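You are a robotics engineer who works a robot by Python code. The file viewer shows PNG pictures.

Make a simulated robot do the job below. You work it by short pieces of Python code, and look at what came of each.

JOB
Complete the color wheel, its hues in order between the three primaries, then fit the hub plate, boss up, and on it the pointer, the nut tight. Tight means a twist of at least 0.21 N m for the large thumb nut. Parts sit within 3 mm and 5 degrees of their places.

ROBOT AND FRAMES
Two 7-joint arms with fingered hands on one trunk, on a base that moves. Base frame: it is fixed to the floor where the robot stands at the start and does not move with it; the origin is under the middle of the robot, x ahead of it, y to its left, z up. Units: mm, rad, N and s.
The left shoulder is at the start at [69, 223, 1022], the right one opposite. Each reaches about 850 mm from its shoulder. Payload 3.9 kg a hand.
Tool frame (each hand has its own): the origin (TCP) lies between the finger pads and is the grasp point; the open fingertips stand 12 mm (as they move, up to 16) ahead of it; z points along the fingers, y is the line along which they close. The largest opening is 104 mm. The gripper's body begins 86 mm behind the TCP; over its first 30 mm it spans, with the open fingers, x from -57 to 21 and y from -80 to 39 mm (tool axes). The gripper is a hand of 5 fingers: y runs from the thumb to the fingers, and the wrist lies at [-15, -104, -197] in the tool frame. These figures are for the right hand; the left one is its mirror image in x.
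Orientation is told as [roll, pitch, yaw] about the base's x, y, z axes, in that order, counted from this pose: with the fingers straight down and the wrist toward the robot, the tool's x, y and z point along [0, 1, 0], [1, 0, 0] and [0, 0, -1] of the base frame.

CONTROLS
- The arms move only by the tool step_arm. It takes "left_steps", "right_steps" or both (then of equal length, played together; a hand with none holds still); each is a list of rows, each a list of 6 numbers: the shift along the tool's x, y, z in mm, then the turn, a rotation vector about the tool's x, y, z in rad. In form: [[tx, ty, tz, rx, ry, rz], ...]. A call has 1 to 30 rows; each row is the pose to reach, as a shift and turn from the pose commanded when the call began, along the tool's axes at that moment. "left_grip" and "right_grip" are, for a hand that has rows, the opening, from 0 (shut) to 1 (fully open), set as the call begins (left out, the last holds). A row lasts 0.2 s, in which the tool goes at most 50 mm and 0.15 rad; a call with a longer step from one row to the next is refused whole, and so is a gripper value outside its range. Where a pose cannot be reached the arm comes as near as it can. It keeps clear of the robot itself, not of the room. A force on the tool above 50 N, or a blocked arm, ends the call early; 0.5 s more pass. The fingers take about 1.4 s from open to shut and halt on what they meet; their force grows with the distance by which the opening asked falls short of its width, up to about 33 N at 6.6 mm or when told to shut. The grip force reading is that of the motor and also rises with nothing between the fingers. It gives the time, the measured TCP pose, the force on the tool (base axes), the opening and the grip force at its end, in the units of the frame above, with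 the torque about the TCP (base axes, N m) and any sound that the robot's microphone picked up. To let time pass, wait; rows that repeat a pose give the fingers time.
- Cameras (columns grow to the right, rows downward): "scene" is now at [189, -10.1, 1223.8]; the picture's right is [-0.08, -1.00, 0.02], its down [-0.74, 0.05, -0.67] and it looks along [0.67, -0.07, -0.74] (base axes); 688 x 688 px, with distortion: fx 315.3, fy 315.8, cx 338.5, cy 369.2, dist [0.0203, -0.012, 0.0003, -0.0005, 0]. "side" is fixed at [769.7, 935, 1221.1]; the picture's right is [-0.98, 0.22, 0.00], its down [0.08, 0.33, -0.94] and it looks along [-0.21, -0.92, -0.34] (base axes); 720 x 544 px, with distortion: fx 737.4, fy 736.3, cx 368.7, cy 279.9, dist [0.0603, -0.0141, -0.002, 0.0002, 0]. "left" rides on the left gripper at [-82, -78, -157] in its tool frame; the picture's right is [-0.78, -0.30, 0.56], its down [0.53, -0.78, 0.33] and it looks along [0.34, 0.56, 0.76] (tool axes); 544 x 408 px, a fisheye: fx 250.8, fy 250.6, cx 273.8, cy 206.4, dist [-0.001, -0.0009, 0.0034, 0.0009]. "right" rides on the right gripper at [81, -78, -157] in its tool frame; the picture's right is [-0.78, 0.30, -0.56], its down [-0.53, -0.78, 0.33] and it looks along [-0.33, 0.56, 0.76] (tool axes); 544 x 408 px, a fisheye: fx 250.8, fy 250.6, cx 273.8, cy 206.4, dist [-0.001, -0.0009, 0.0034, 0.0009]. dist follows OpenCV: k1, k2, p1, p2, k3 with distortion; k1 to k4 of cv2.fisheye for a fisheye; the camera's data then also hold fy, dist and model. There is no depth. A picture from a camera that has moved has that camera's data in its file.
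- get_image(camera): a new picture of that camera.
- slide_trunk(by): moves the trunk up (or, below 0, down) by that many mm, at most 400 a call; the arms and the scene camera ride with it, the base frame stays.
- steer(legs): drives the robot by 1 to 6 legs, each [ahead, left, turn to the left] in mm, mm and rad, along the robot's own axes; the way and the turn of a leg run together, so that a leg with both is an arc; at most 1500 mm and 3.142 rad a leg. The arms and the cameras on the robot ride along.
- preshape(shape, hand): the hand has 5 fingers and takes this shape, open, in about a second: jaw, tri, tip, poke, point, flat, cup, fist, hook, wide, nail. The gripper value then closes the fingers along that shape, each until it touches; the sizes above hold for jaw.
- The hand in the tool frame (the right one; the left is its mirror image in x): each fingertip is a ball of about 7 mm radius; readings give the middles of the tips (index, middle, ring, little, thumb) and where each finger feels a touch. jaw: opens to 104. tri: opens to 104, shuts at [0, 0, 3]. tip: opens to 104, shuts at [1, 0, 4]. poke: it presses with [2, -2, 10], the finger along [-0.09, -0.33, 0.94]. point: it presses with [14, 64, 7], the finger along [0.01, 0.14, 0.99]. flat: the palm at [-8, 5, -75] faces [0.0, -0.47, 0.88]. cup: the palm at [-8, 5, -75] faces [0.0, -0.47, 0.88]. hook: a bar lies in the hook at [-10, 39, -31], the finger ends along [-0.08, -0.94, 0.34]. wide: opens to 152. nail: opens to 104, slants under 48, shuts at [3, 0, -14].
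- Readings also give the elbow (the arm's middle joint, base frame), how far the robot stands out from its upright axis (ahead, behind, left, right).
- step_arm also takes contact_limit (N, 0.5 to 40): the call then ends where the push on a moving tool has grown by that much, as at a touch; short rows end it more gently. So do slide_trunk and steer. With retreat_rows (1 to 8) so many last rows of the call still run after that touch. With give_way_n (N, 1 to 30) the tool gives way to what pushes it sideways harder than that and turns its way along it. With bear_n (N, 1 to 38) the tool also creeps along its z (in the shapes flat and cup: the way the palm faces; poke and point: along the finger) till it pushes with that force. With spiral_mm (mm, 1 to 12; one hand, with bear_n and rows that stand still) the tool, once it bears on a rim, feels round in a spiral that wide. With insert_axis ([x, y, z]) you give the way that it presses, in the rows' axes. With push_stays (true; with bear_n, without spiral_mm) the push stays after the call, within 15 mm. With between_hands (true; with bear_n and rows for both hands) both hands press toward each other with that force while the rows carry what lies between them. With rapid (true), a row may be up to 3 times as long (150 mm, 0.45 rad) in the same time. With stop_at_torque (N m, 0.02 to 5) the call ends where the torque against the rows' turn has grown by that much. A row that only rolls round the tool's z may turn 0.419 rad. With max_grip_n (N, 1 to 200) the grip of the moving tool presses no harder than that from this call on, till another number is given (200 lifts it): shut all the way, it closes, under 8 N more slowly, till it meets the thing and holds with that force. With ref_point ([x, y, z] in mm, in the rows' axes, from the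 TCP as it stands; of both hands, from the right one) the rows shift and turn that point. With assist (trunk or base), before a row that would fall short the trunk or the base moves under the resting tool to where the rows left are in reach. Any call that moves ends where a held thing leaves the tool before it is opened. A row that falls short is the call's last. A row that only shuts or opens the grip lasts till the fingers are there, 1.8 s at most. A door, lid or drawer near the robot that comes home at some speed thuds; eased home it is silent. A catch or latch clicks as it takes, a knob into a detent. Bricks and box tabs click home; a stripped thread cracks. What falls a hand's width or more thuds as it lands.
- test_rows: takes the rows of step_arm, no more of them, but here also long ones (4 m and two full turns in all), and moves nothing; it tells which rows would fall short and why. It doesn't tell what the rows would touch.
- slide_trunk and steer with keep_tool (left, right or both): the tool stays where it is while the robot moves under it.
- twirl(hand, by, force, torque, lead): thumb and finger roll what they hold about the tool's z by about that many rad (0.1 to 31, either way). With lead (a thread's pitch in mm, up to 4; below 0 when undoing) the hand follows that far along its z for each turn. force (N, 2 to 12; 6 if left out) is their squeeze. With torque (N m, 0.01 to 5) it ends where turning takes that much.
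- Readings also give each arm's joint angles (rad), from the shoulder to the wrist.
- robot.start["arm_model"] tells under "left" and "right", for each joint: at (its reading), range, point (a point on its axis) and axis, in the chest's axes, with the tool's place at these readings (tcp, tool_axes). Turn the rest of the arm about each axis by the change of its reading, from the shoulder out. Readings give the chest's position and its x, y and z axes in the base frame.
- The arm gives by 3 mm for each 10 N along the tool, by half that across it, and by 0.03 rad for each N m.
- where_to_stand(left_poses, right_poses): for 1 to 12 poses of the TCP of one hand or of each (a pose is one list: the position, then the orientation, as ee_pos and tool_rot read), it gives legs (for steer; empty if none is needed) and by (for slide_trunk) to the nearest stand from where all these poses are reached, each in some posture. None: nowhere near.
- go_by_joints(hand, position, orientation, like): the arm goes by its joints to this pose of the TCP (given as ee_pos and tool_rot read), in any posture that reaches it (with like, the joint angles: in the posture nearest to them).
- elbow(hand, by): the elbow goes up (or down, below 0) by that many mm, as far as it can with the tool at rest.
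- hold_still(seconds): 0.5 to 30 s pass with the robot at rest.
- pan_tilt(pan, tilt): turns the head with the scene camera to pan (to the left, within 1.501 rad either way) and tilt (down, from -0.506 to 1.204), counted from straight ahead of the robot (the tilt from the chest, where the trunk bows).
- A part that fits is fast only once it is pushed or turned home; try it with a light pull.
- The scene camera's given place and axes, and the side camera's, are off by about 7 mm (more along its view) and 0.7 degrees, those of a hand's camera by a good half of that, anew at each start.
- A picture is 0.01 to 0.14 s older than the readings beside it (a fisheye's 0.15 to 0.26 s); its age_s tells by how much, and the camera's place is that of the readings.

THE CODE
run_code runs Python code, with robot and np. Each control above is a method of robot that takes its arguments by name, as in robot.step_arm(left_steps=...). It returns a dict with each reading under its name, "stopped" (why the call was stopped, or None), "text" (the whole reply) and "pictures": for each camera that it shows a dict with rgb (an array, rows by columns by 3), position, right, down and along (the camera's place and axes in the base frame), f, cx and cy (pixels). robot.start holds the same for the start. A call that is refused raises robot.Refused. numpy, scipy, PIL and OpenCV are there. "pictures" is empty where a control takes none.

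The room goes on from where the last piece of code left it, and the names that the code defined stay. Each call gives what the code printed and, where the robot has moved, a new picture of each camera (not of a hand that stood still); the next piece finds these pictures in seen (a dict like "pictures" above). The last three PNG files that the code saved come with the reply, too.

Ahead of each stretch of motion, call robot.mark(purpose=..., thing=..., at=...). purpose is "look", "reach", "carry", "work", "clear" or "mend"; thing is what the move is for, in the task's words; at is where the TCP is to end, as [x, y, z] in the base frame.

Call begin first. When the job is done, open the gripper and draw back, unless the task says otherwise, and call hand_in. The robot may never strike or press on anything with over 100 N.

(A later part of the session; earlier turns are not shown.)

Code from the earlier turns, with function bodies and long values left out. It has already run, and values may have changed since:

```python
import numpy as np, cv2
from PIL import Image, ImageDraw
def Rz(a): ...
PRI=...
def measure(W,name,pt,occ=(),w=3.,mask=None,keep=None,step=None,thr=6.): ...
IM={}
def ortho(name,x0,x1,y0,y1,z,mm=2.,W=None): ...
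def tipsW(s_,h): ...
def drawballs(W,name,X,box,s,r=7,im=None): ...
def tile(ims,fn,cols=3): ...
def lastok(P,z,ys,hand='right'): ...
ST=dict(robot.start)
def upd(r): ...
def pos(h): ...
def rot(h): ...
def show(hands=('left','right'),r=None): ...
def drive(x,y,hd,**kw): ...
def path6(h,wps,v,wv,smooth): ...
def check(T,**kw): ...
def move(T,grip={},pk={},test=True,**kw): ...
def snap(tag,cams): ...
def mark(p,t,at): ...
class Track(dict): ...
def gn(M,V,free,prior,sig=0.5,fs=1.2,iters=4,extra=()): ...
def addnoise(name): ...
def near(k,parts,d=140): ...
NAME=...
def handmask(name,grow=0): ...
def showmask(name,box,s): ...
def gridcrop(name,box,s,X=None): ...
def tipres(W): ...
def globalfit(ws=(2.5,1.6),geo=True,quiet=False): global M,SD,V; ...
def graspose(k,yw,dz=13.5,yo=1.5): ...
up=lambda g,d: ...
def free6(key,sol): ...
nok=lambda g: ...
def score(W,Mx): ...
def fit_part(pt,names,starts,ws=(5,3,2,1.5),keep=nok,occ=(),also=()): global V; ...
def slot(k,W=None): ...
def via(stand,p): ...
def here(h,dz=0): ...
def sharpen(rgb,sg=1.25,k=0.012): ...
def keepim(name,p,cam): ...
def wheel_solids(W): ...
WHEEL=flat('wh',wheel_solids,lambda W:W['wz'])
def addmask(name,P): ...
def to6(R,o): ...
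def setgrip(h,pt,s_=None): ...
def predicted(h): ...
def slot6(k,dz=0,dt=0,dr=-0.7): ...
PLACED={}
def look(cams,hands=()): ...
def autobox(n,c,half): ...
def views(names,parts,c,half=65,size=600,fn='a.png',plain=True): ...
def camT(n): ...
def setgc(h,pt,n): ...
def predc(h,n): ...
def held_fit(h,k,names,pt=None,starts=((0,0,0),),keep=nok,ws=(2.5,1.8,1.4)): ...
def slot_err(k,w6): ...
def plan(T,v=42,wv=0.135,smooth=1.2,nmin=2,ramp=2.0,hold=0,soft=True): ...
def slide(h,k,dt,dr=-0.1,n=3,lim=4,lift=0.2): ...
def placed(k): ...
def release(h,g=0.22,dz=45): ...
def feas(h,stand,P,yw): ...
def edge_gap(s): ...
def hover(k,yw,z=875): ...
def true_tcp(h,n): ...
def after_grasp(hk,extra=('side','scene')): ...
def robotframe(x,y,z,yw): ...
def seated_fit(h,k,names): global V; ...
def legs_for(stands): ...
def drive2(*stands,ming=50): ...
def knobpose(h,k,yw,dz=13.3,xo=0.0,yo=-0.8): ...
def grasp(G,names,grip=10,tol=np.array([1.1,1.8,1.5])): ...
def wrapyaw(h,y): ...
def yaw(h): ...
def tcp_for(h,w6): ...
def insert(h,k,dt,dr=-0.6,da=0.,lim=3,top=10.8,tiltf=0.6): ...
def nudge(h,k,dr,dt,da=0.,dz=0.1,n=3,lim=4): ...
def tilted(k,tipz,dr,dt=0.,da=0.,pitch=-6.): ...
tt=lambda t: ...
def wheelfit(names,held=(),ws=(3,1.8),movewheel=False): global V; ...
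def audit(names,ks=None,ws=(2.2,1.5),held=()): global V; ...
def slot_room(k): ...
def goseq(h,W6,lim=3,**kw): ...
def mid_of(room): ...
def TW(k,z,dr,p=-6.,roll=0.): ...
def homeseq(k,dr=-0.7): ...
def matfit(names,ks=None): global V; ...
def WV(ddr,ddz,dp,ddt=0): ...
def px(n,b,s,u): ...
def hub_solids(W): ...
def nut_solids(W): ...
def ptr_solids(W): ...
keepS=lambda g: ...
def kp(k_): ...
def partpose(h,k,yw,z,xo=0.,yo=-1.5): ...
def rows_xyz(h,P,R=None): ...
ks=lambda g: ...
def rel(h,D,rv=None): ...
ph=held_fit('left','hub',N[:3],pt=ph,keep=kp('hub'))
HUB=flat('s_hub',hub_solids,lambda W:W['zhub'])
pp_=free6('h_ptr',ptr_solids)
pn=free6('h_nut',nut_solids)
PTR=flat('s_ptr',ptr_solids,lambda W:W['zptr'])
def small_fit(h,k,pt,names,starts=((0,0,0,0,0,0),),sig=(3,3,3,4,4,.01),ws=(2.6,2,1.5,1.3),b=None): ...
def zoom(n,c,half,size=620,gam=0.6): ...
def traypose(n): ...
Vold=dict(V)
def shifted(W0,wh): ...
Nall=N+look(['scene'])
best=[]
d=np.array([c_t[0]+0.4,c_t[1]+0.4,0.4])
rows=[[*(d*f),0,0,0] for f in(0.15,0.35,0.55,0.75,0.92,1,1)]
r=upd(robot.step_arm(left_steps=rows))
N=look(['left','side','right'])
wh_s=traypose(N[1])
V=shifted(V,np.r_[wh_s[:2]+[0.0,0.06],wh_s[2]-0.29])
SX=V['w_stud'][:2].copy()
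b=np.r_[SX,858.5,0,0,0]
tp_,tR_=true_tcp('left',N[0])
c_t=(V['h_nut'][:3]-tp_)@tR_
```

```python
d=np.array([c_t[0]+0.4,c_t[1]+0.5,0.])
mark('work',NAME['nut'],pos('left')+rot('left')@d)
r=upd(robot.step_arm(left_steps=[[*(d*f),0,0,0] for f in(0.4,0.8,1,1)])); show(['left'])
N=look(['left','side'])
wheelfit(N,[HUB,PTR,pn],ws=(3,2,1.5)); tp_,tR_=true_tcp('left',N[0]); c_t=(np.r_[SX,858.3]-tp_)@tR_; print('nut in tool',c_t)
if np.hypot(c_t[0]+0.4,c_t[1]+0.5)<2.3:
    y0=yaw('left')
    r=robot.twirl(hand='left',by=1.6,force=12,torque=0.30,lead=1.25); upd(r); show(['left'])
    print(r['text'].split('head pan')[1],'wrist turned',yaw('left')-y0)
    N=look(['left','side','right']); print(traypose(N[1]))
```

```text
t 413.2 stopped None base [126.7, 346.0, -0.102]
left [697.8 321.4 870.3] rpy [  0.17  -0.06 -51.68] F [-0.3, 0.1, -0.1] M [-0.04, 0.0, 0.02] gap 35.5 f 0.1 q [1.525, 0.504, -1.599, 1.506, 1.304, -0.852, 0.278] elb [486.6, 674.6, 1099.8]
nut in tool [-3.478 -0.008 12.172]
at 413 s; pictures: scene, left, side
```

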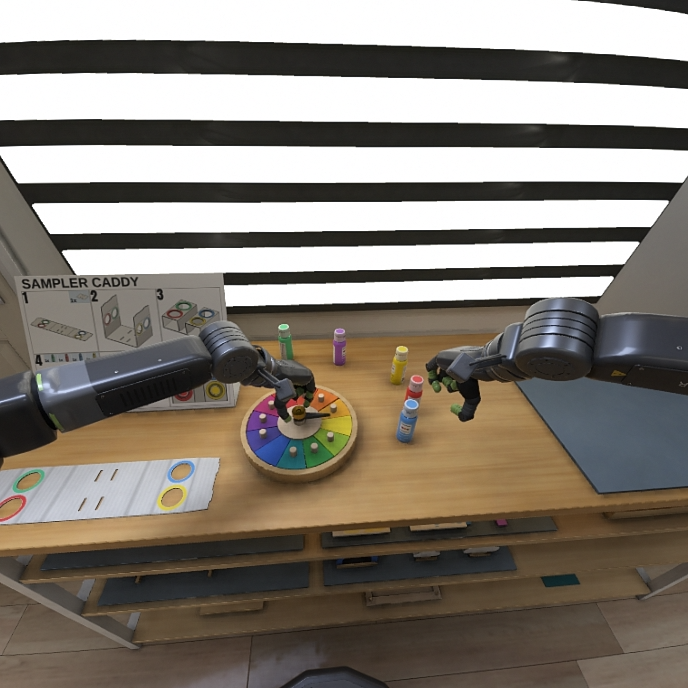

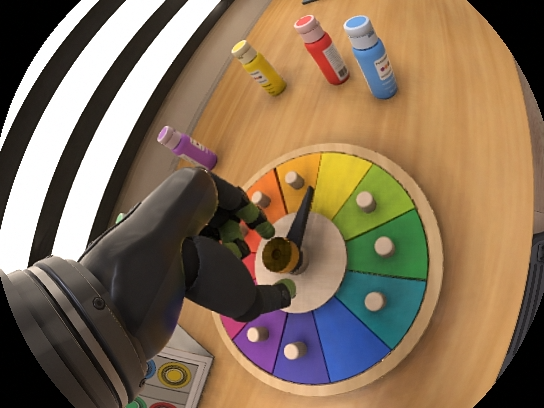

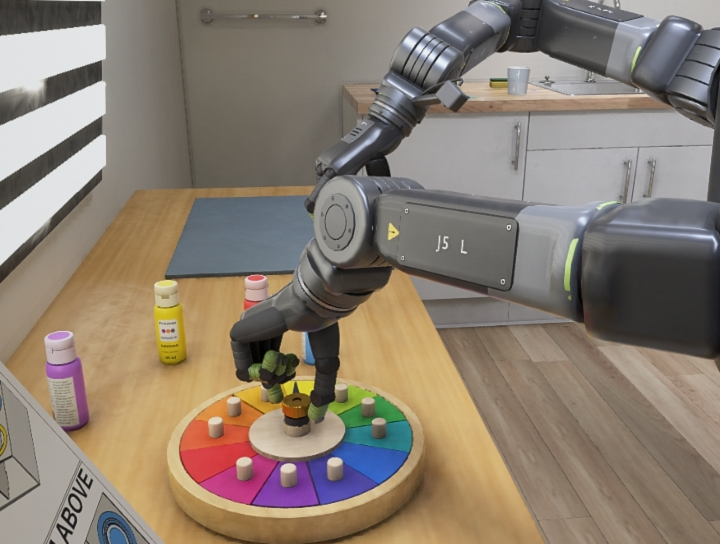

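```python
N=look(['left','side','right'])
b=np.r_[SX,858.3,0,0,0]; small_fit('left','nut',pn,N,[(0,0,0,0,0,0)],b=b,sig=(1,1,2,2,2,.01))
tp_,tR_=true_tcp('left',N[0]); c_t=(np.r_[SX,858.3]-tp_)@tR_; print('nut in tool',c_t,tp_,pos('left'))
X=np.array(ST['left_fingertips'])[[0,4]]@tR_.T+tp_
tile([gridcrop(n,autobox(n,[*SX,864],40),620/(autobox(n,[*SX,864],40)[2]-autobox(n,[*SX,864],40)[0]),X) for n in N],'a.png',3)
```

```text
pred [695.141 318.282 858.3     0.      0.      0.   ] fit [695.038 318.4   858.447  -0.039  -1.613   0.   ] sd [0.104 0.085 0.08  0.441 0.462 0.01 ] {'left94': 0.69, 'side94': 0.54, 'right94': 0.69}
off [-0.103  0.117] over stud top -10.41 over pointer 2.36
nut in tool [-3.487 -0.002 12.16 ] [697.829 320.421 870.475] [697.8 321.4 870.3]
at 413 s; pictures: a.png
```

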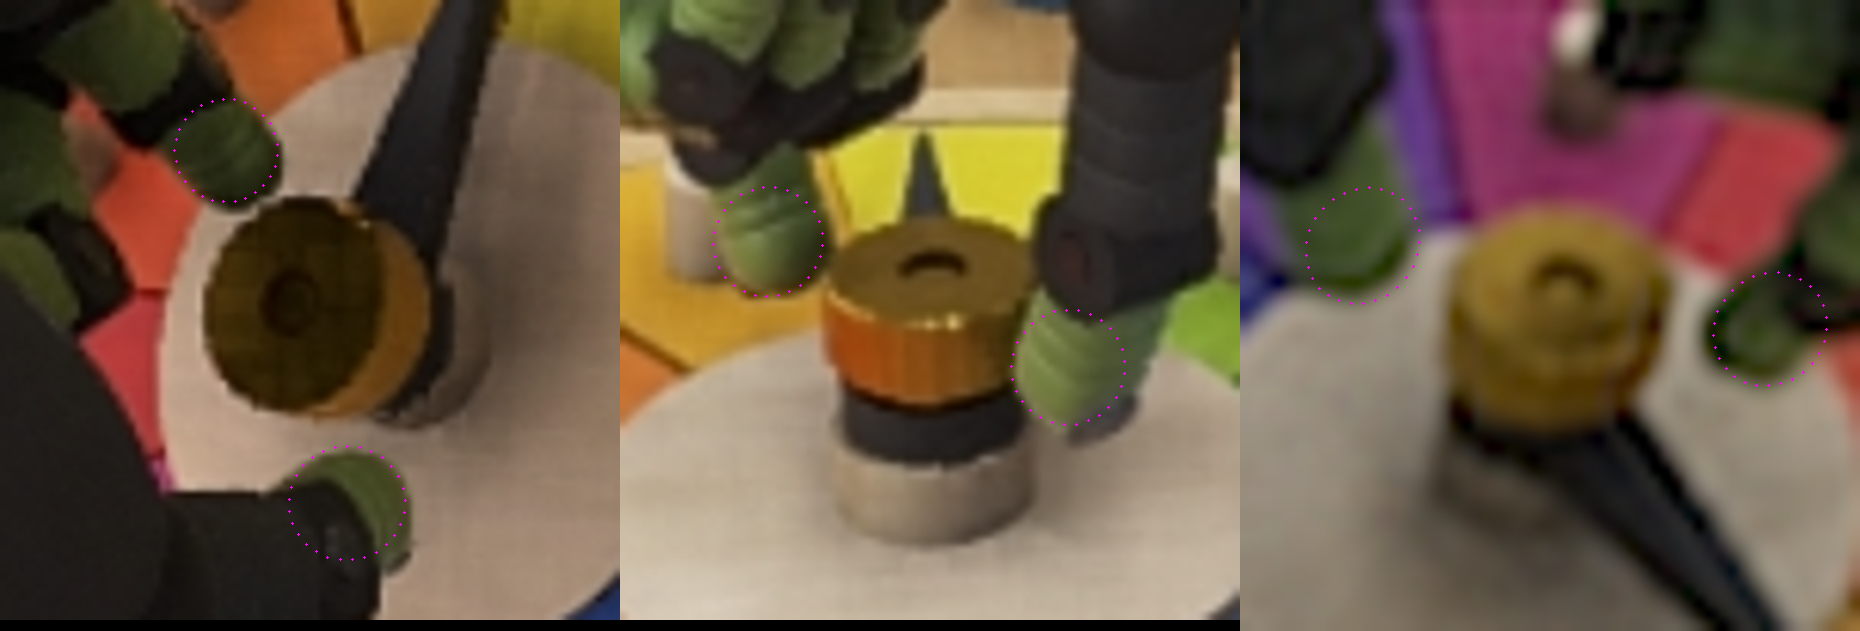

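```python
d=np.array([-2.3,0.3,0.])
mark('work',NAME['nut'],pos('left')+rot('left')@d)
r=upd(robot.step_arm(left_steps=[[*(d*f),0,0,0] for f in(0.5,1,1)])); show(['left'])
N=look(['left','side'])
wheelfit(N,[HUB,PTR,pn],ws=(3,2,1.5)); tp_,tR_=true_tcp('left',N[0]); c_t=(np.r_[SX,858.3]-tp_)@tR_; print('nut in tool',c_t)
if abs(c_t[0]+0.4)<2.2 and abs(c_t[1]+0.5)<3:
    y0=yaw('left')
    r=robot.twirl(hand='left',by=1.6,force=12,torque=0.30,lead=1.25); upd(r); show(['left'])
    print(r['text'].split('head pan')[1],'wrist turned',yaw('left')-y0)
    N=look(['left','side','right']); print(traypose(N[1]))
```

```text
t 414.0 stopped None base [126.7, 346.0, -0.102]
left [694.9 320.7 870.6] rpy [  0.11  -0.06 -51.57] F [0.9, -0.3, 0.3] M [0.02, 0.01, -0.01] gap 35.5 f 0.0 q [1.525, 0.504, -1.6, 1.515, 1.297, -0.852, 0.29] elb [491.5, 672.6, 1097.3]
nut in tool [-1.656  0.934 12.69 ]
t 437.2 stopped the twist at the wrist rose to the torque asked for base [126.7, 346.0, -0.102]
left [696.6 321.6 869.8] rpy [  0.34   0.06 -52.31] F [0.2, -0.2, -0.1] M [-0.02, 0.01, 0.01] gap 44.9 f 0.0 q [1.508, 0.504, -1.574, 1.51, 1.295, -0.866, 0.258] elb [488.4, 674.4, 1095.2]
, tilt: [-0.087, 0.628]
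fingers rolled: 1.344
strokes: 4
stopped: the twist at the wrist rose to the torque asked for wrist turned -0.7448451336700543
[695.116 318.359  16.782]
at 437 s; pictures: scene, left, side
```

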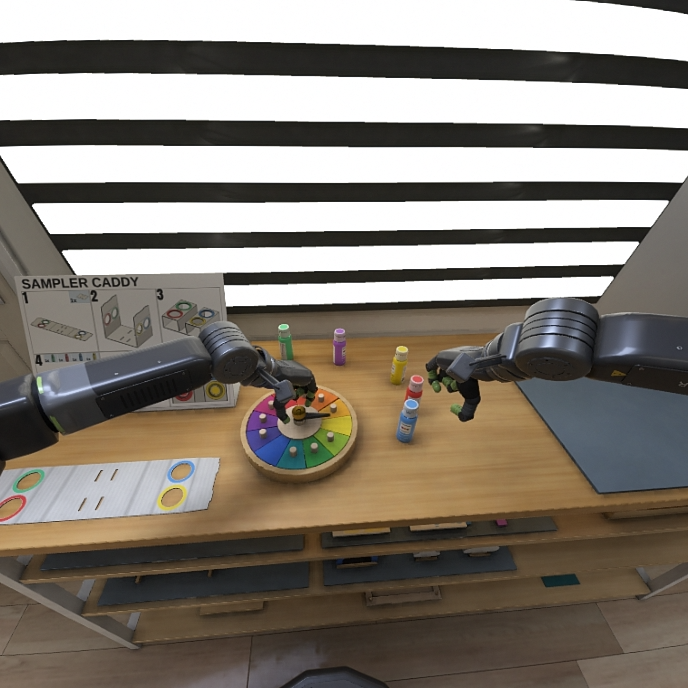

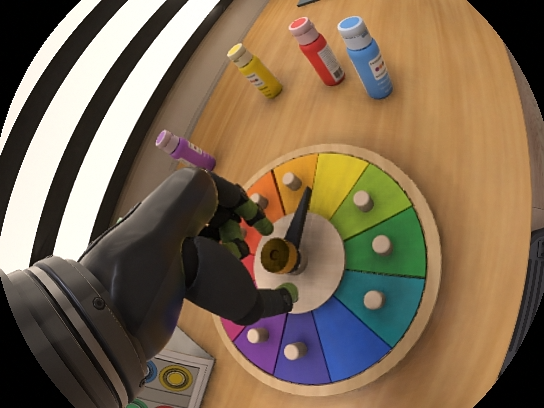

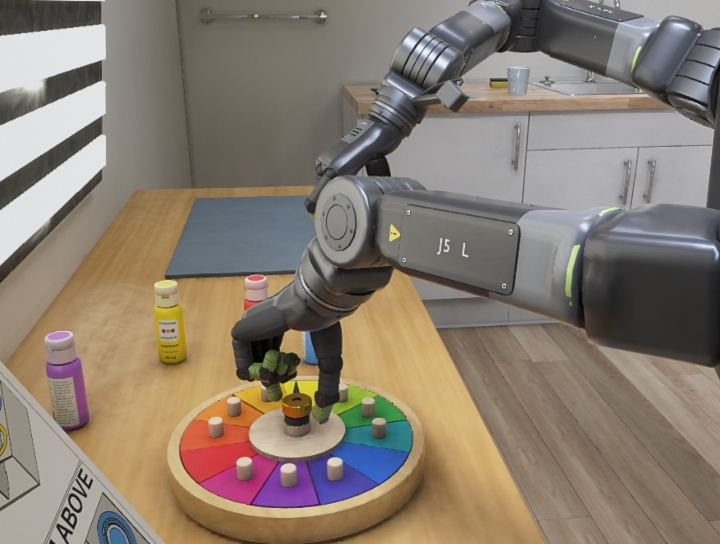

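```python
print(r['text'][:330]); print([k for k in r.keys() if k not in ST or 'sound' in k])
b=np.r_[SX,858.3,0,0,0]; small_fit('left','nut',pn,N,[(0,0,0,0,0,0)],b=b,sig=(1,1,2,2,2,.01))
tp_,tR_=true_tcp('left',N[0]); c_t=(np.r_[SX,858.3]-tp_)@tR_; print('nut in tool',c_t,tp_,pos('left'))
b=np.r_[V['s_ptr'][:2],V['zptr'],0,0,V['s_ptr'][2]-3]; PRI['h_ptr']=(b,np.array([2,2,2,4,4,8.]))
for NN in(['left94','side94','right94'],N):
    s_,sd_,Mx=fit_part(pp_,NN,[b+[0,0,0,0,0,a] for a in(-4,-2,0,2)],ws=(2.2,1.6,1.3),keep=kp('ptr'),occ=[WHEEL,HUB,pn]); print(V['h_ptr'],round(s_,2))
ims=[zoom(n,[*SX,862],22) for n in('side94',N[1],'left94',N[0])]
tile(ims,'a.png',2)
```

```text
time_s: 437.2
left_ee_pos: [696.6, 321.6, 869.8]
left_tool_rot: [0.006, 0.001, -0.913]
left_force: [0.2, -0.2, -0.1]
left_moment: [-0.02, 0.01, 0.01]
left_finger_gap: 44.9
left_finger_force: 0.0
left_shape: tip
left_fingertips: [[0.2, 28.8, 4.2], [9.4, -3.4, -46.6], [24.8, -6.6, -55.6], [35.7, -7.5, -62.2], [-0.5, -30.0, 2.5]]
l
[]
pred [695.141 318.282 858.3     0.      0.      0.   ] fit [694.931 318.558 858.577   0.866  -0.7     0.   ] sd [0.097 0.084 0.075 0.428 0.448 0.01 ] {'left96': 0.69, 'side96': 0.68, 'right96': 0.75}
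off [-0.21   0.276] over stud top -10.28 over pointer 2.49
nut in tool [-2.055 -0.025 10.927] [696.741 319.466 869.239] [696.6 321.6 869.8]
[695.251 318.955 849.618  -1.844   0.562 -96.326] 0.66
[695.385 318.885 849.651  -0.653   0.714 -96.847] 0.7
at 437 s; pictures: a.png
```

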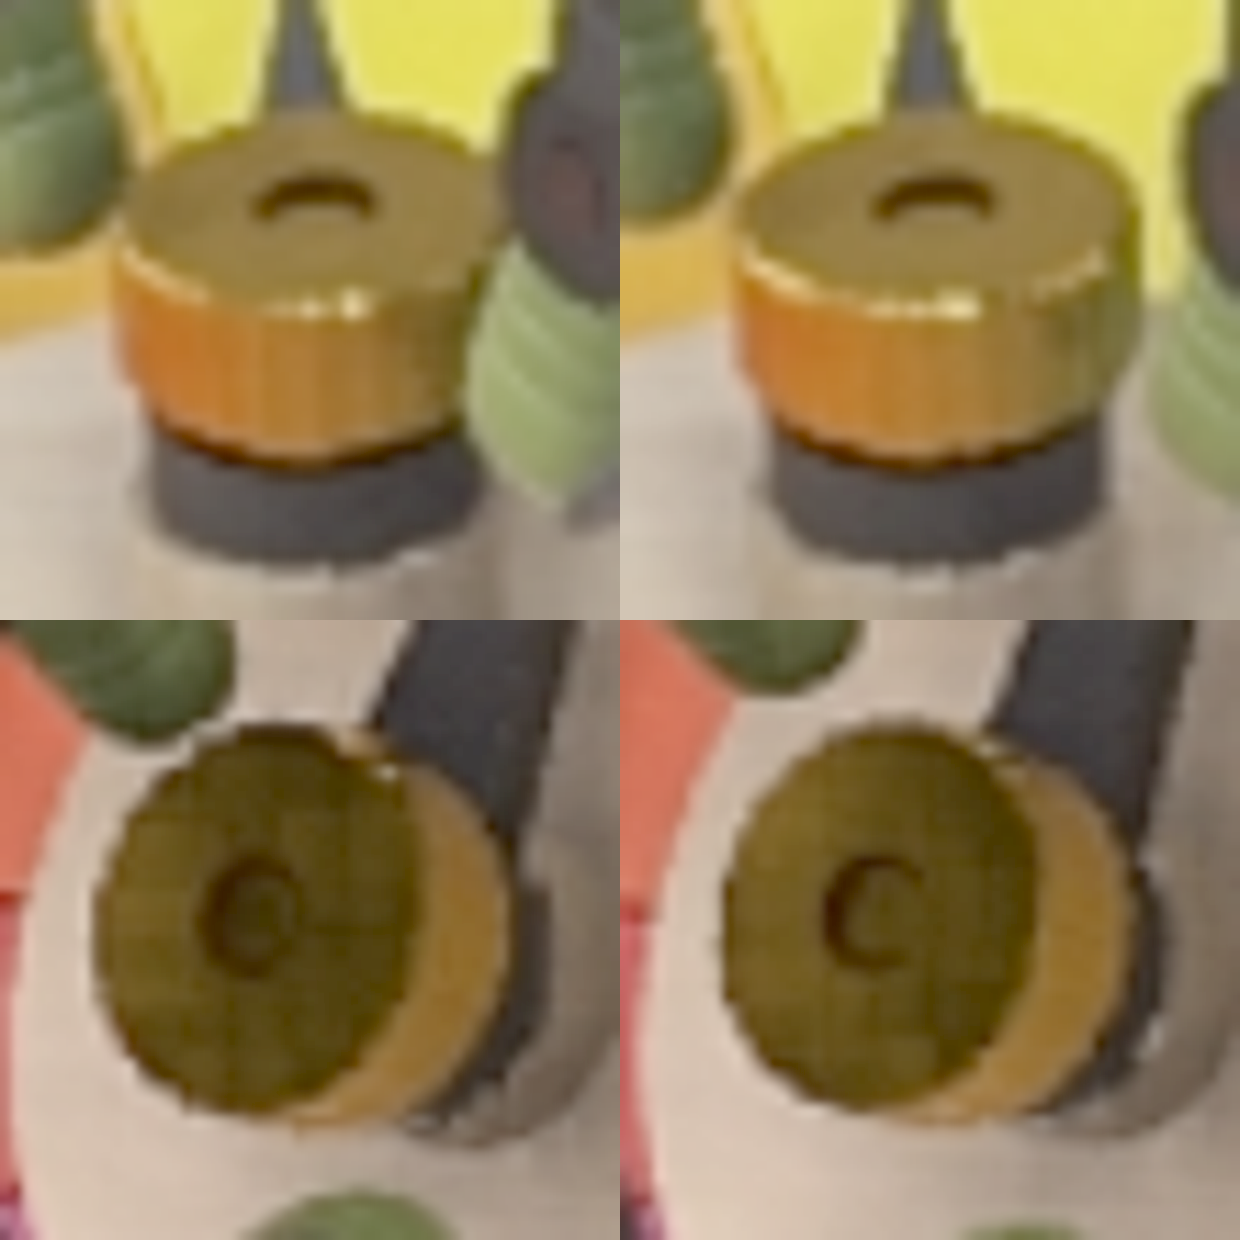

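```python
mark('work',NAME['nut'],pos('left'))
ST['left_touch']=None
d=np.array([-2.3,0.3,-1.2])
r=upd(robot.step_arm(left_steps=[[*(d*f),0,0,0] for f in(0.7,1,1,1,1,1,1)],left_grip=0.0,max_grip_n=26)); show(['left']); print(ST['left_fingertips'],ST['left_touch'])
N=look(['left','side']); wheelfit(N,[HUB,PTR,pn],ws=(3,2,1.5)); tp_,tR_=true_tcp('left',N[0]); c_t=(np.r_[SX,858.3]-tp_)@tR_; print('nut in tool',c_t)
y0=yaw('left')
if ST['left_touch'] and ST['left_touch'][0] and ST['left_touch'][4] and abs(c_t[0])<4:
    rows=[[0,0,0,0,0,0.03*i] for i in range(1,21)]
    r=upd(robot.step_arm(left_steps=rows,stop_at_torque=0.28)); show(['left']); print(ST['left_fingertips'],ST['left_touch'],'turned',yaw('left')-y0)
    N=look(['left','side']); print(traypose(N[1])); wheelfit(N,[HUB,PTR,pn],ws=(3,2,1.5)); tp_,tR_=true_tcp('left',N[0]); c_t=(np.r_[SX,858.3]-tp_)@tR_; print('nut in tool',c_t)
```

```text
t 439.0 stopped None base [126.7, 346.0, -0.102]
left [693.6 320.5 869.1] rpy [  0.34   0.17 -52.43] F [0.2, 0.0, 0.2] M [0.0, 0.01, -0.04] gap 24.7 f 25.8 q [1.51, 0.504, -1.574, 1.517, 1.292, -0.869, 0.265] elb [488.4, 674.4, 1095.2]
[[0.5, 19.5, 2.3], [9.7, -3.3, -49.6], [24.6, -7.0, -58.0], [35.4, -8.2, -63.4], [-0.2, -15.7, 2.0]] [[0.3, 16.2, 2.7], None, None, None, [0.0, -12.1, 2.2]]
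nut in tool [-0.117  1.159 12.265]
t 443.4 stopped stopped in row 12 (left hand): the torque grew by the amount asked; the commanded pose is now the measured one base [126.7, 346.0, -0.102]
left [695.3 320.5 870.1] rpy [  0.34   0.23 -69.96] F [0.8, 1.9, 0.1] M [0.02, 0.01, 0.27] gap 21.5 f 26.0 q [1.478, 0.482, -1.511, 1.382, 1.592, -0.899, -0.283] elb [487.5, 667.4, 1085.0]
[[0.5, 19.5, 2.3], [9.1, -2.2, -59.1], [24.8, -4.5, -66.5], [37.1, -5.3, -71.4], [-2.4, -16.0, 3.2]] [[-1.0, 15.9, 3.2], None, None, None, [-1.1, -12.1, 3.1]] turned -17.532508531003202
[695.031 318.339  16.712]
nut in tool [-0.297  0.039 12.829]
at 443 s; pictures: scene, left, side
```

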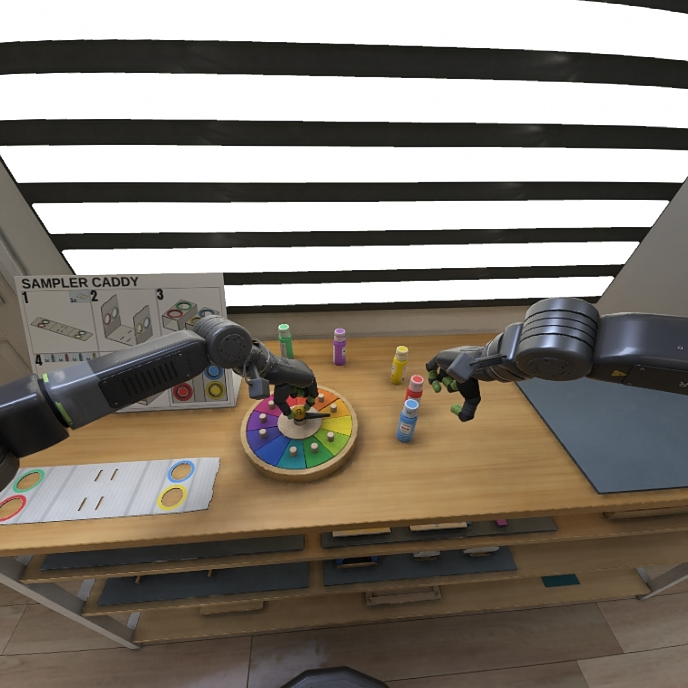

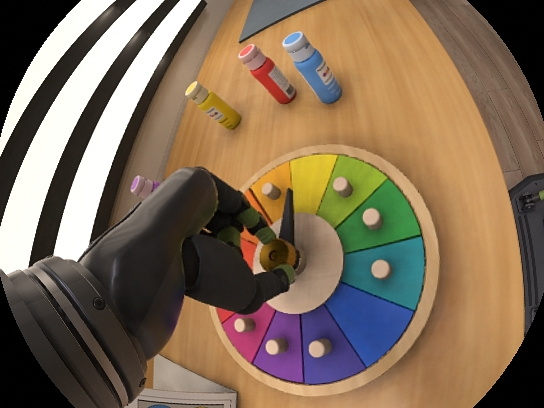

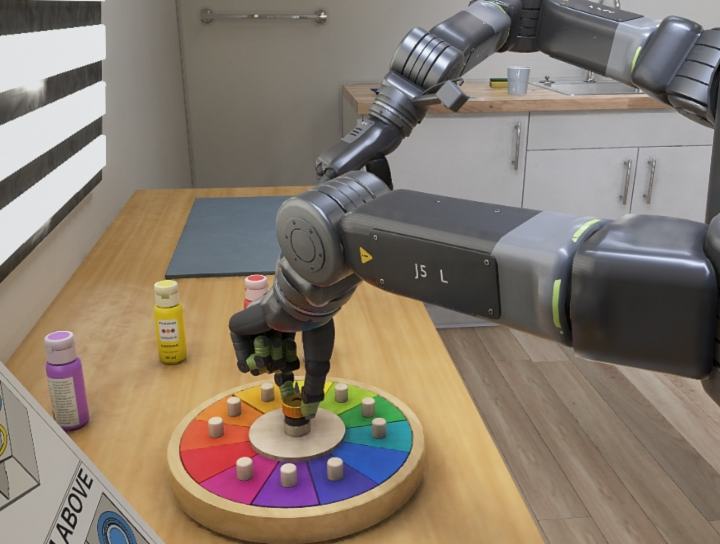

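```python
mark('clear',NAME['nut'],pos('left')+[0,0,60])
D=[[0,0,z] for z in(0,0,0,3,12,28,46,60)]
r=upd(robot.step_arm(left_steps=rel('left',D),left_grip=0.45)); show(['left'])
N=look(['left','side','right','scene'])
wh_s=traypose(N[1]); print(wh_s)
V=shifted(V,np.r_[wh_s[:2]+[0.0,0.06],wh_s[2]-0.29]); SX=V['w_stud'][:2].copy()
b=np.r_[SX,858.3,0,0,0]; small_fit('left','nut',pn,N[:3],[(0,0,0,0,0,0)],b=b,sig=(1,1,2,2,2,.01))
b=np.r_[V['s_ptr'][:2],V['zptr'],0,0,-96.5]; PRI['h_ptr']=(b,np.array([2,2,2,4,4,8.]))
s_,sd_,Mx=fit_part(pp_,N[:3],[b+[0,0,0,0,0,a] for a in(-4,-2,0,2)],ws=(2.2,1.6,1.3),keep=kp('ptr'),occ=[WHEEL,HUB,pn]); print('pointer',V['h_ptr'],V['h_ptr'][:2]-SX,round(s_,2))
V['s_ptr']=V['h_ptr'][[0,1,5]].copy()
b=np.r_[V['s_hub'][:2],V['zhub'],0,0,0]; PRI['h_hub']=(b,np.array([3,3,2,2,2,.01]))
print('hub',fit_part(ph,N[:3],[b],ws=(2.5,1.8,1.4),keep=kp('hub'),occ=[WHEEL,PTR,pn]+list(PLACED.values()))[0],V['h_hub'],V['h_hub'][:2]-SX)
audit(N[:3],held=[HUB,PTR,pn])
views(N[:3],[pn,WHEEL,HUB,PTR]+list(PLACED.values()),[*SX,840],half=130,size=620)
```

```text
t 446.5 stopped None base [126.7, 346.0, -0.102]
left [694.  321.3 932.2] rpy [  0.4    0.06 -70.42] F [-0.3, 0.7, -0.2] M [-0.01, -0.02, -0.01] gap 46.6 f 0.1 q [1.562, 0.49, -1.454, 1.408, 1.635, -1.007, -0.26] elb [493.7, 670.3, 1112.9]
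[695.054 318.279  16.645]
pred [695.018 318.21  858.3     0.      0.      0.   ] fit [694.919 318.56  858.617   2.244   0.099   0.   ] sd [0.097 0.097 0.079 0.432 0.489 0.01 ] {'left99': 0.74, 'side99': 0.74, 'right99': 0.72}
off [-0.1    0.349] over stud top -10.24 over pointer 2.53
pointer [695.445 319.424 849.873   0.186   0.991 -96.867] [0.427 1.213] 0.76
hub 0.7344719622583006 [695.647 318.224 833.802   0.005   0.084  -0.   ] [0.629 0.014]
bg {'dr': -0.51, 'dt': -0.23, 'dz': 0.0, 'da': -0.16, 'roll': 0.0, 'pitch': 0.0}
yo {'dr': 0.21, 'dt': -0.83, 'dz': 0.0, 'da': -2.19, 'roll': 0.0, 'pitch': 0.0}
yg {'dr': -0.29, 'dt': 0.25, 'dz': 0.0, 'da': 0.1, 'roll': 0.0, 'pitch': 0.0}
ro {'dr': 0.09, 'dt': 0.1, 'dz': 0.0, 'da': 0.4, 'roll': 0.0, 'pitch': 0.0}
bv {'dr': -0.49, 'dt': 0.35, 'dz': 0.0, 'da': 0.24, 'roll': 0.0, 'pitch': 0.0}
o {'dr': 0.12, 'dt': 0.42, 'dz': 0.0, 'da': -1.42, 'roll': 0.0, 'pitch': 0.0}
rv {'dr': -0.29, 'dt': -0.78, 'dz': 0.0, 'da': -0.12, 'roll': 0.0, 'pitch': 0.0}
v {'dr': -1.67, 'dt': -0.2, 'dz': 0.0, 'da': -0.84, 'roll': 0.0, 'pitch': 0.0}
g {'dr': -0.84, 'dt': -0.14, 'dz': 0.0, 'da': 1.05, 'roll': 0.0, 'pitch': 0.0}
at 446 s; pictures: scene, left, side, a.png
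```

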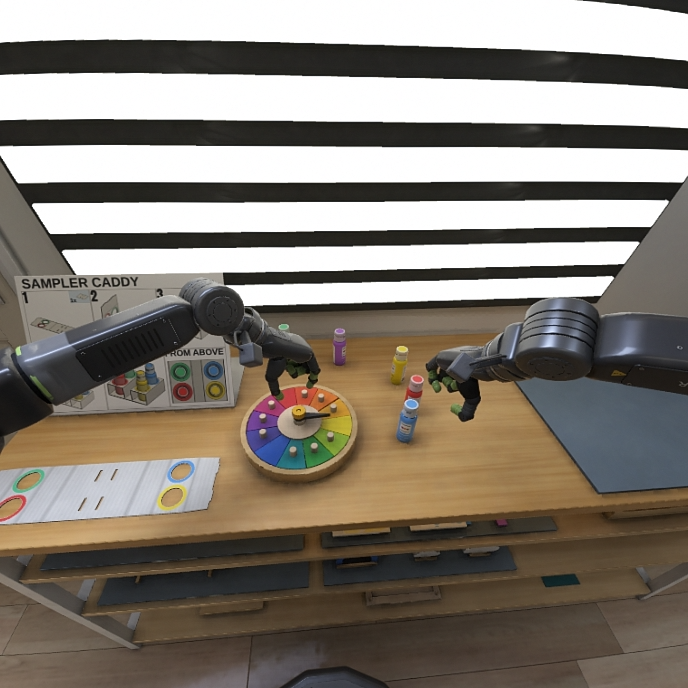

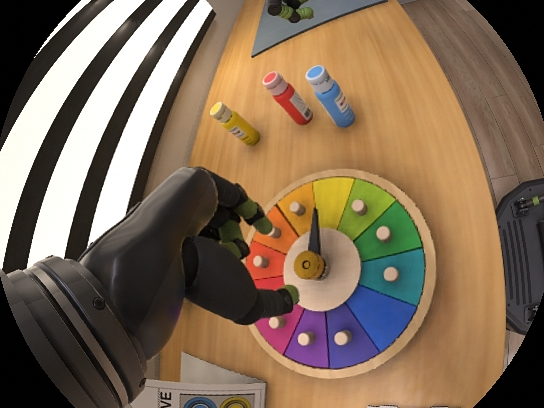

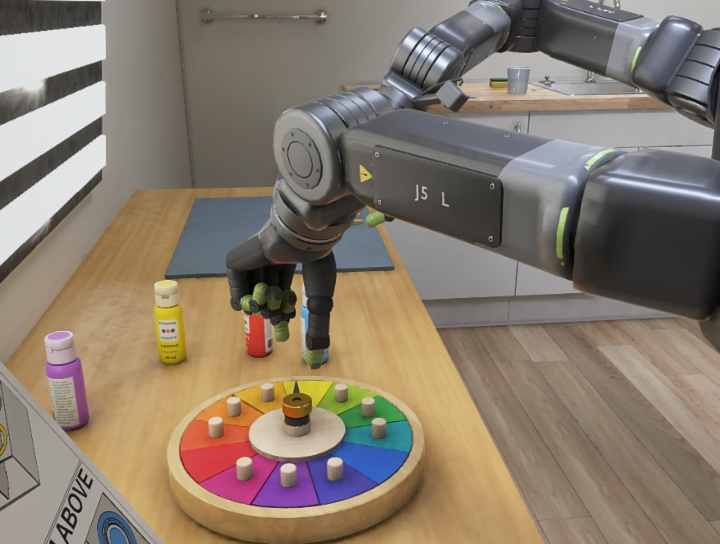

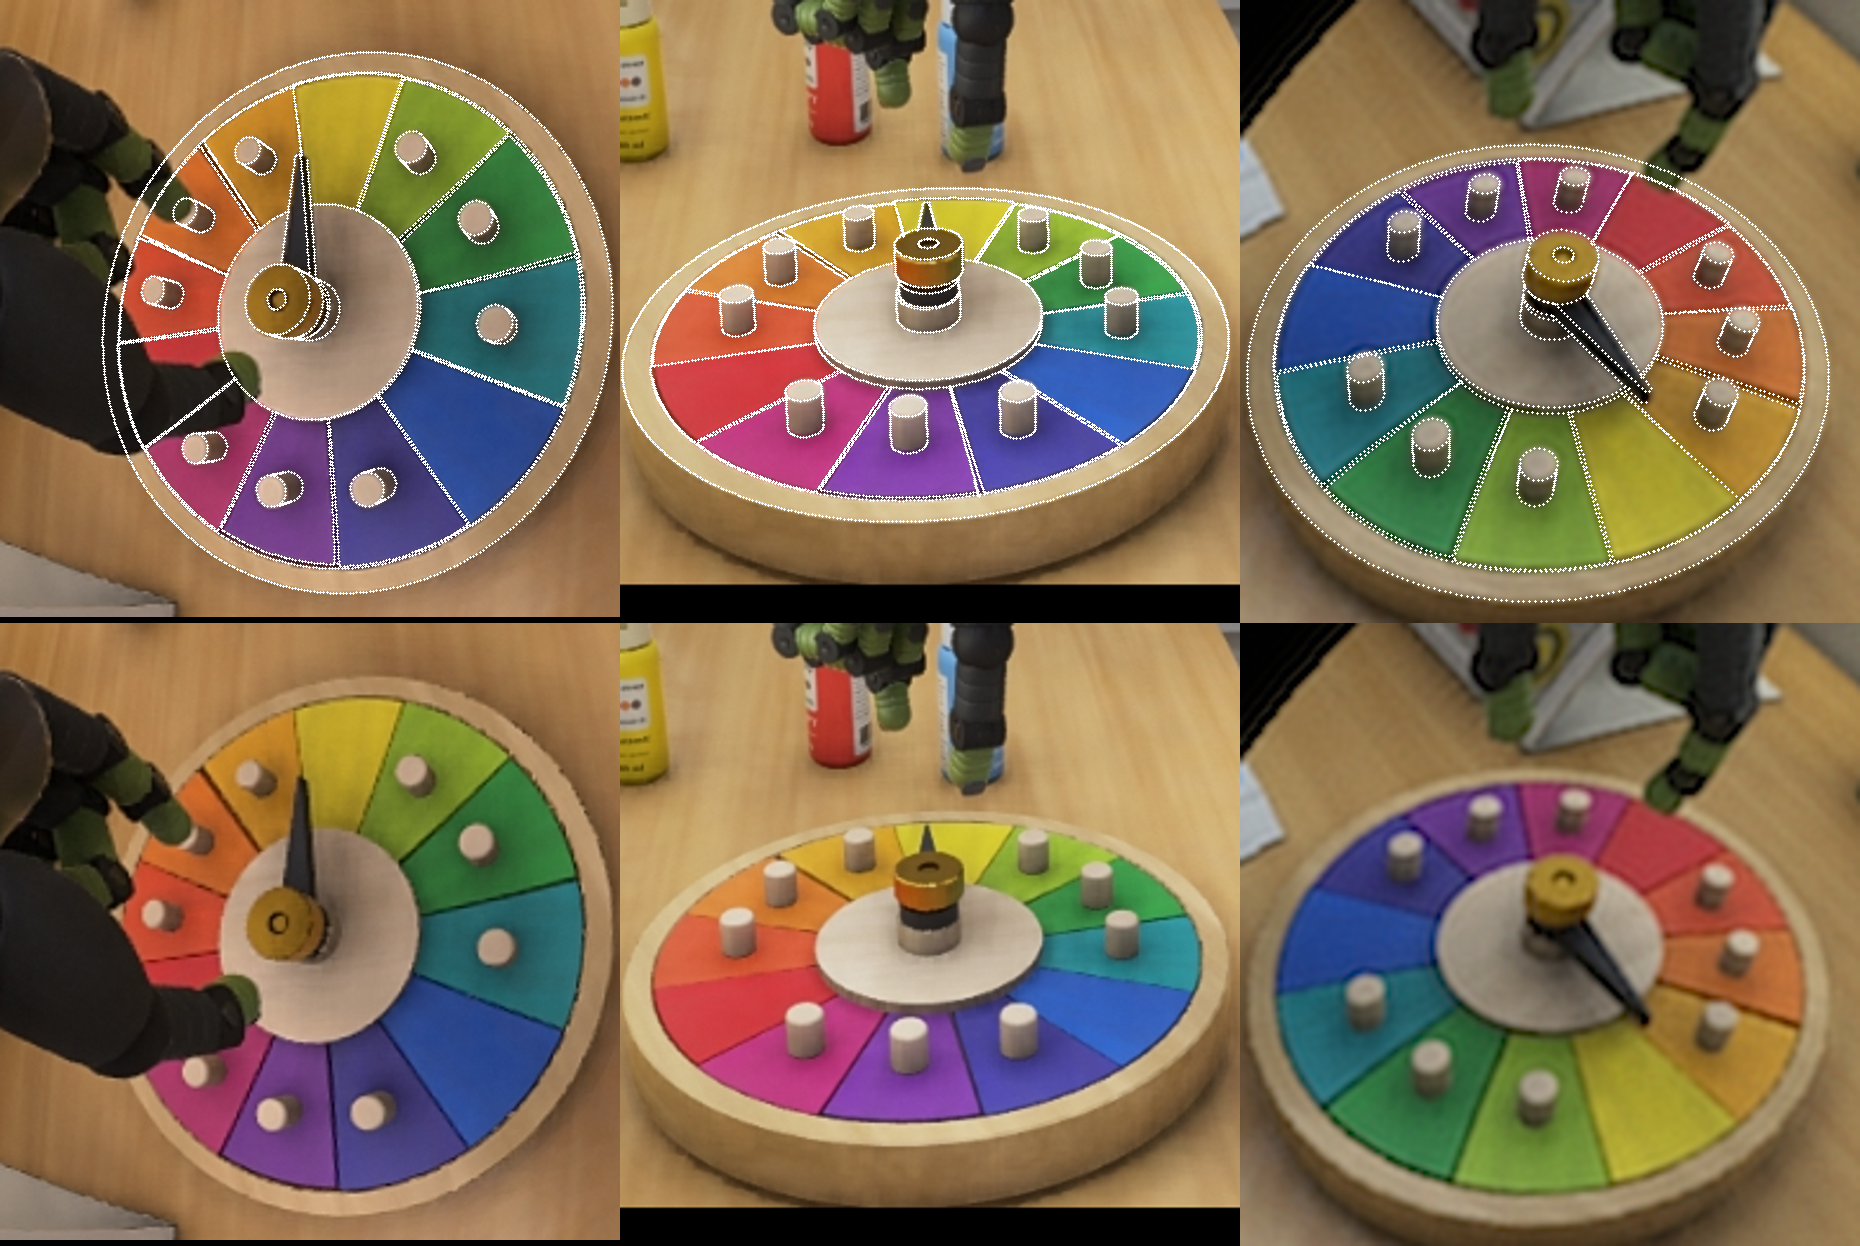

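```python
lp=robotframe(440,270,975,-15); rp=robotframe(430,-250,975,10)
TT={'left':[(670,375,965,-58),lp],'right':[rp]}
print(check(TT))
mark('clear',NAME['nut'],lp)
move(TT,grip={'left':1.0,'right':1.0}); show(['left','right'])
N=look(['left','side','right','scene'])
print(traypose(N[1]))
ims=[]
a=np.mean([IM[n]['rgb'].astype(float) for n in('side63','side67','side68','side71','side76') if n in IM],0).astype(np.uint8); IM['avg']=dict(IM['side71'],rgb=a); IM['avg'].pop('raw',None)
b=autobox('side71',[632,-417,815],30); ims.append(Image.fromarray(IM['side76']['rgb']).crop(b).resize((620,620),Image.BICUBIC))
ims.append(zoom('left41',[632,-417,815],24)); ims.append(zoom(N[1],[*SX,856],30))
tile(ims,'b.png',3)
s0=[n for n in IM if n.startswith('side')][0]
tile([Image.fromarray(IM[s0]['rgb']),Image.fromarray(IM[N[1]]['rgb'])],'a.png',2)
```

```text
every row is in reach
t 449.4 stopped None base [126.7, 346.0, -0.102]
left [591.7 568.  973.3] rpy [ -0.23  -0.11 -20.68] F [-0.1, 0.5, -0.9] M [-0.01, 0.02, -0.01] gap 91.8 f 0.0 q [1.691, 1.306, -1.485, 2.199, 1.258, -1.154, 0.705] elb [319.0, 863.8, 1140.6]
right [529.2  52.8 974.9] rpy [0.17 0.17 4.3 ] F [0.4, -0.3, -0.9] M [-0.01, 0.01, 0.01] gap 103.8 f 0.0 q [2.217, 1.229, -2.063, 2.271, -1.915, 1.075, -2.175] elb [221.0, -193.6, 1192.1]
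[695.07  318.269  16.633]
at 450 s; pictures: scene, right, left, side, b.png, a.png
```

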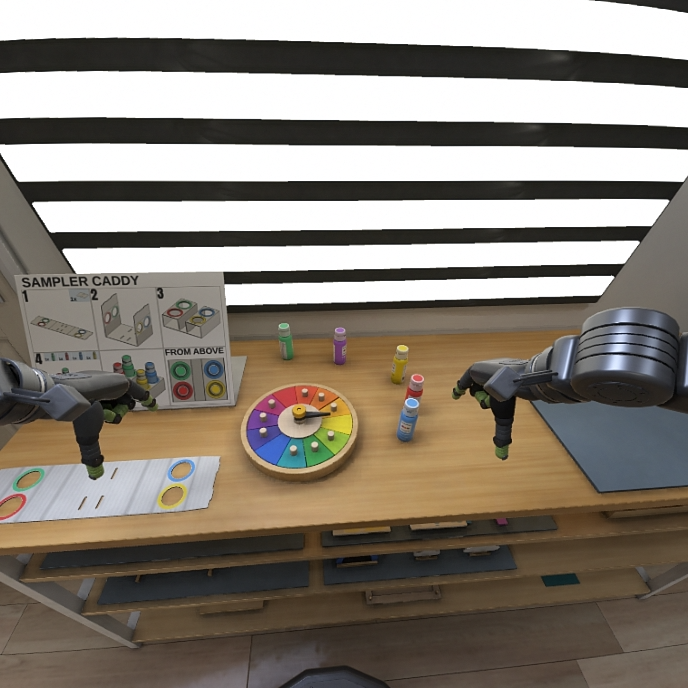

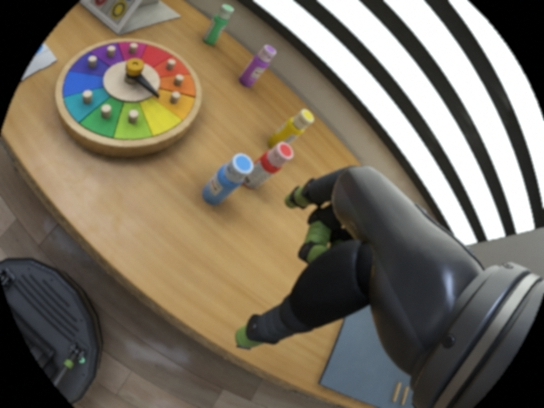

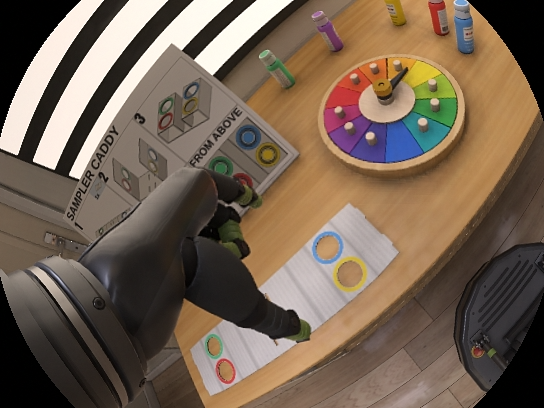

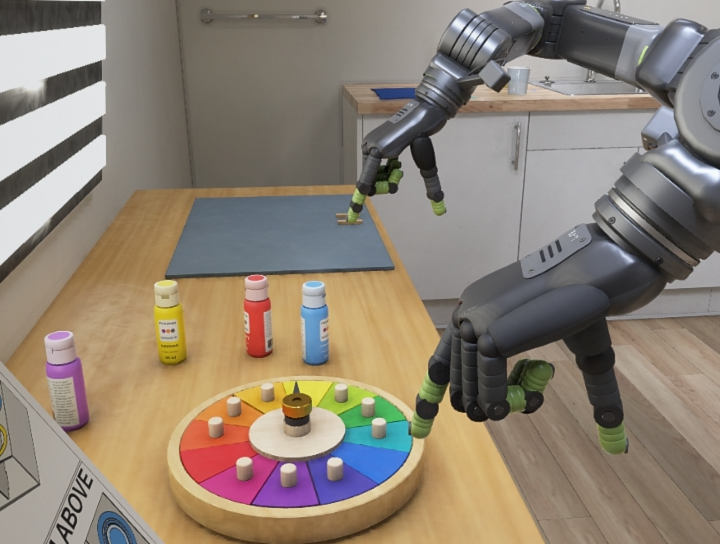

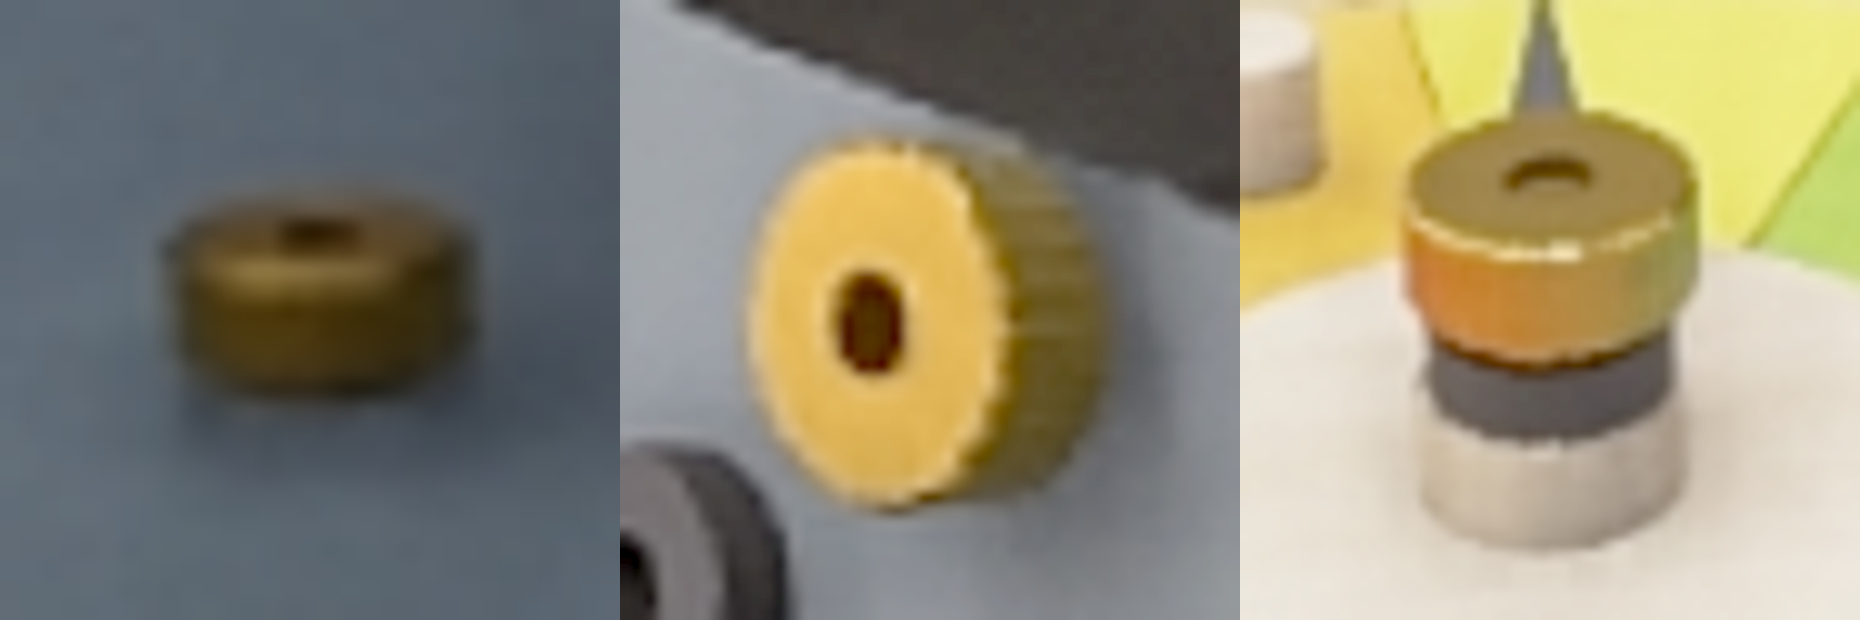

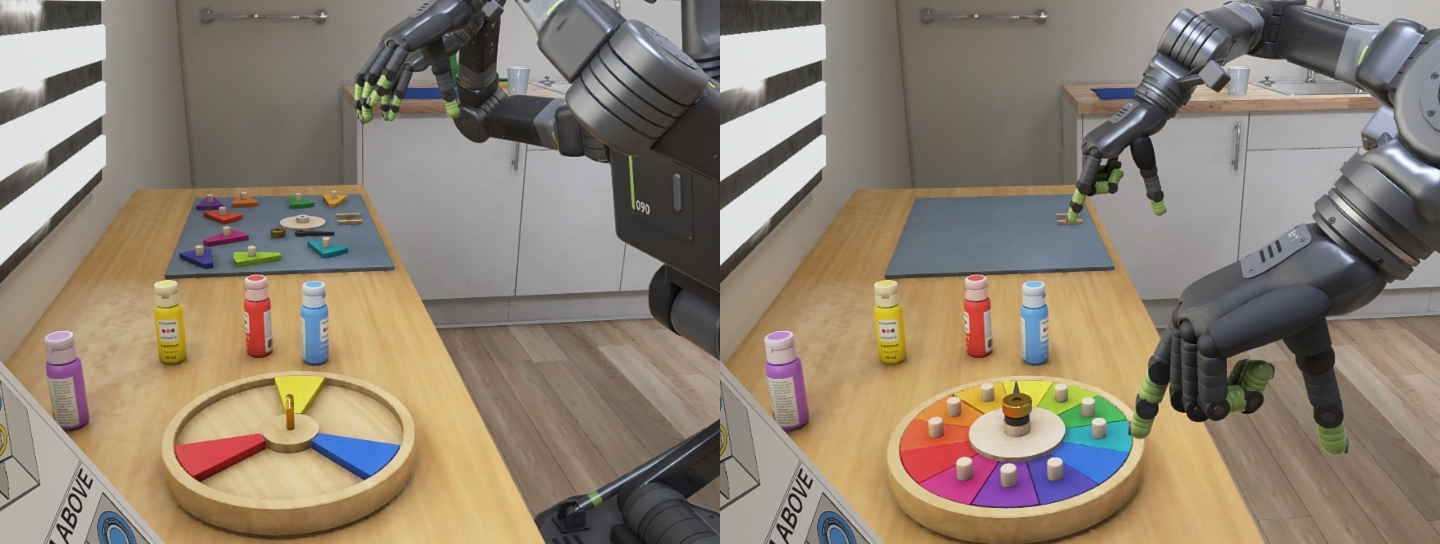

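Request:
hand_in()

```text
Handed in.
```

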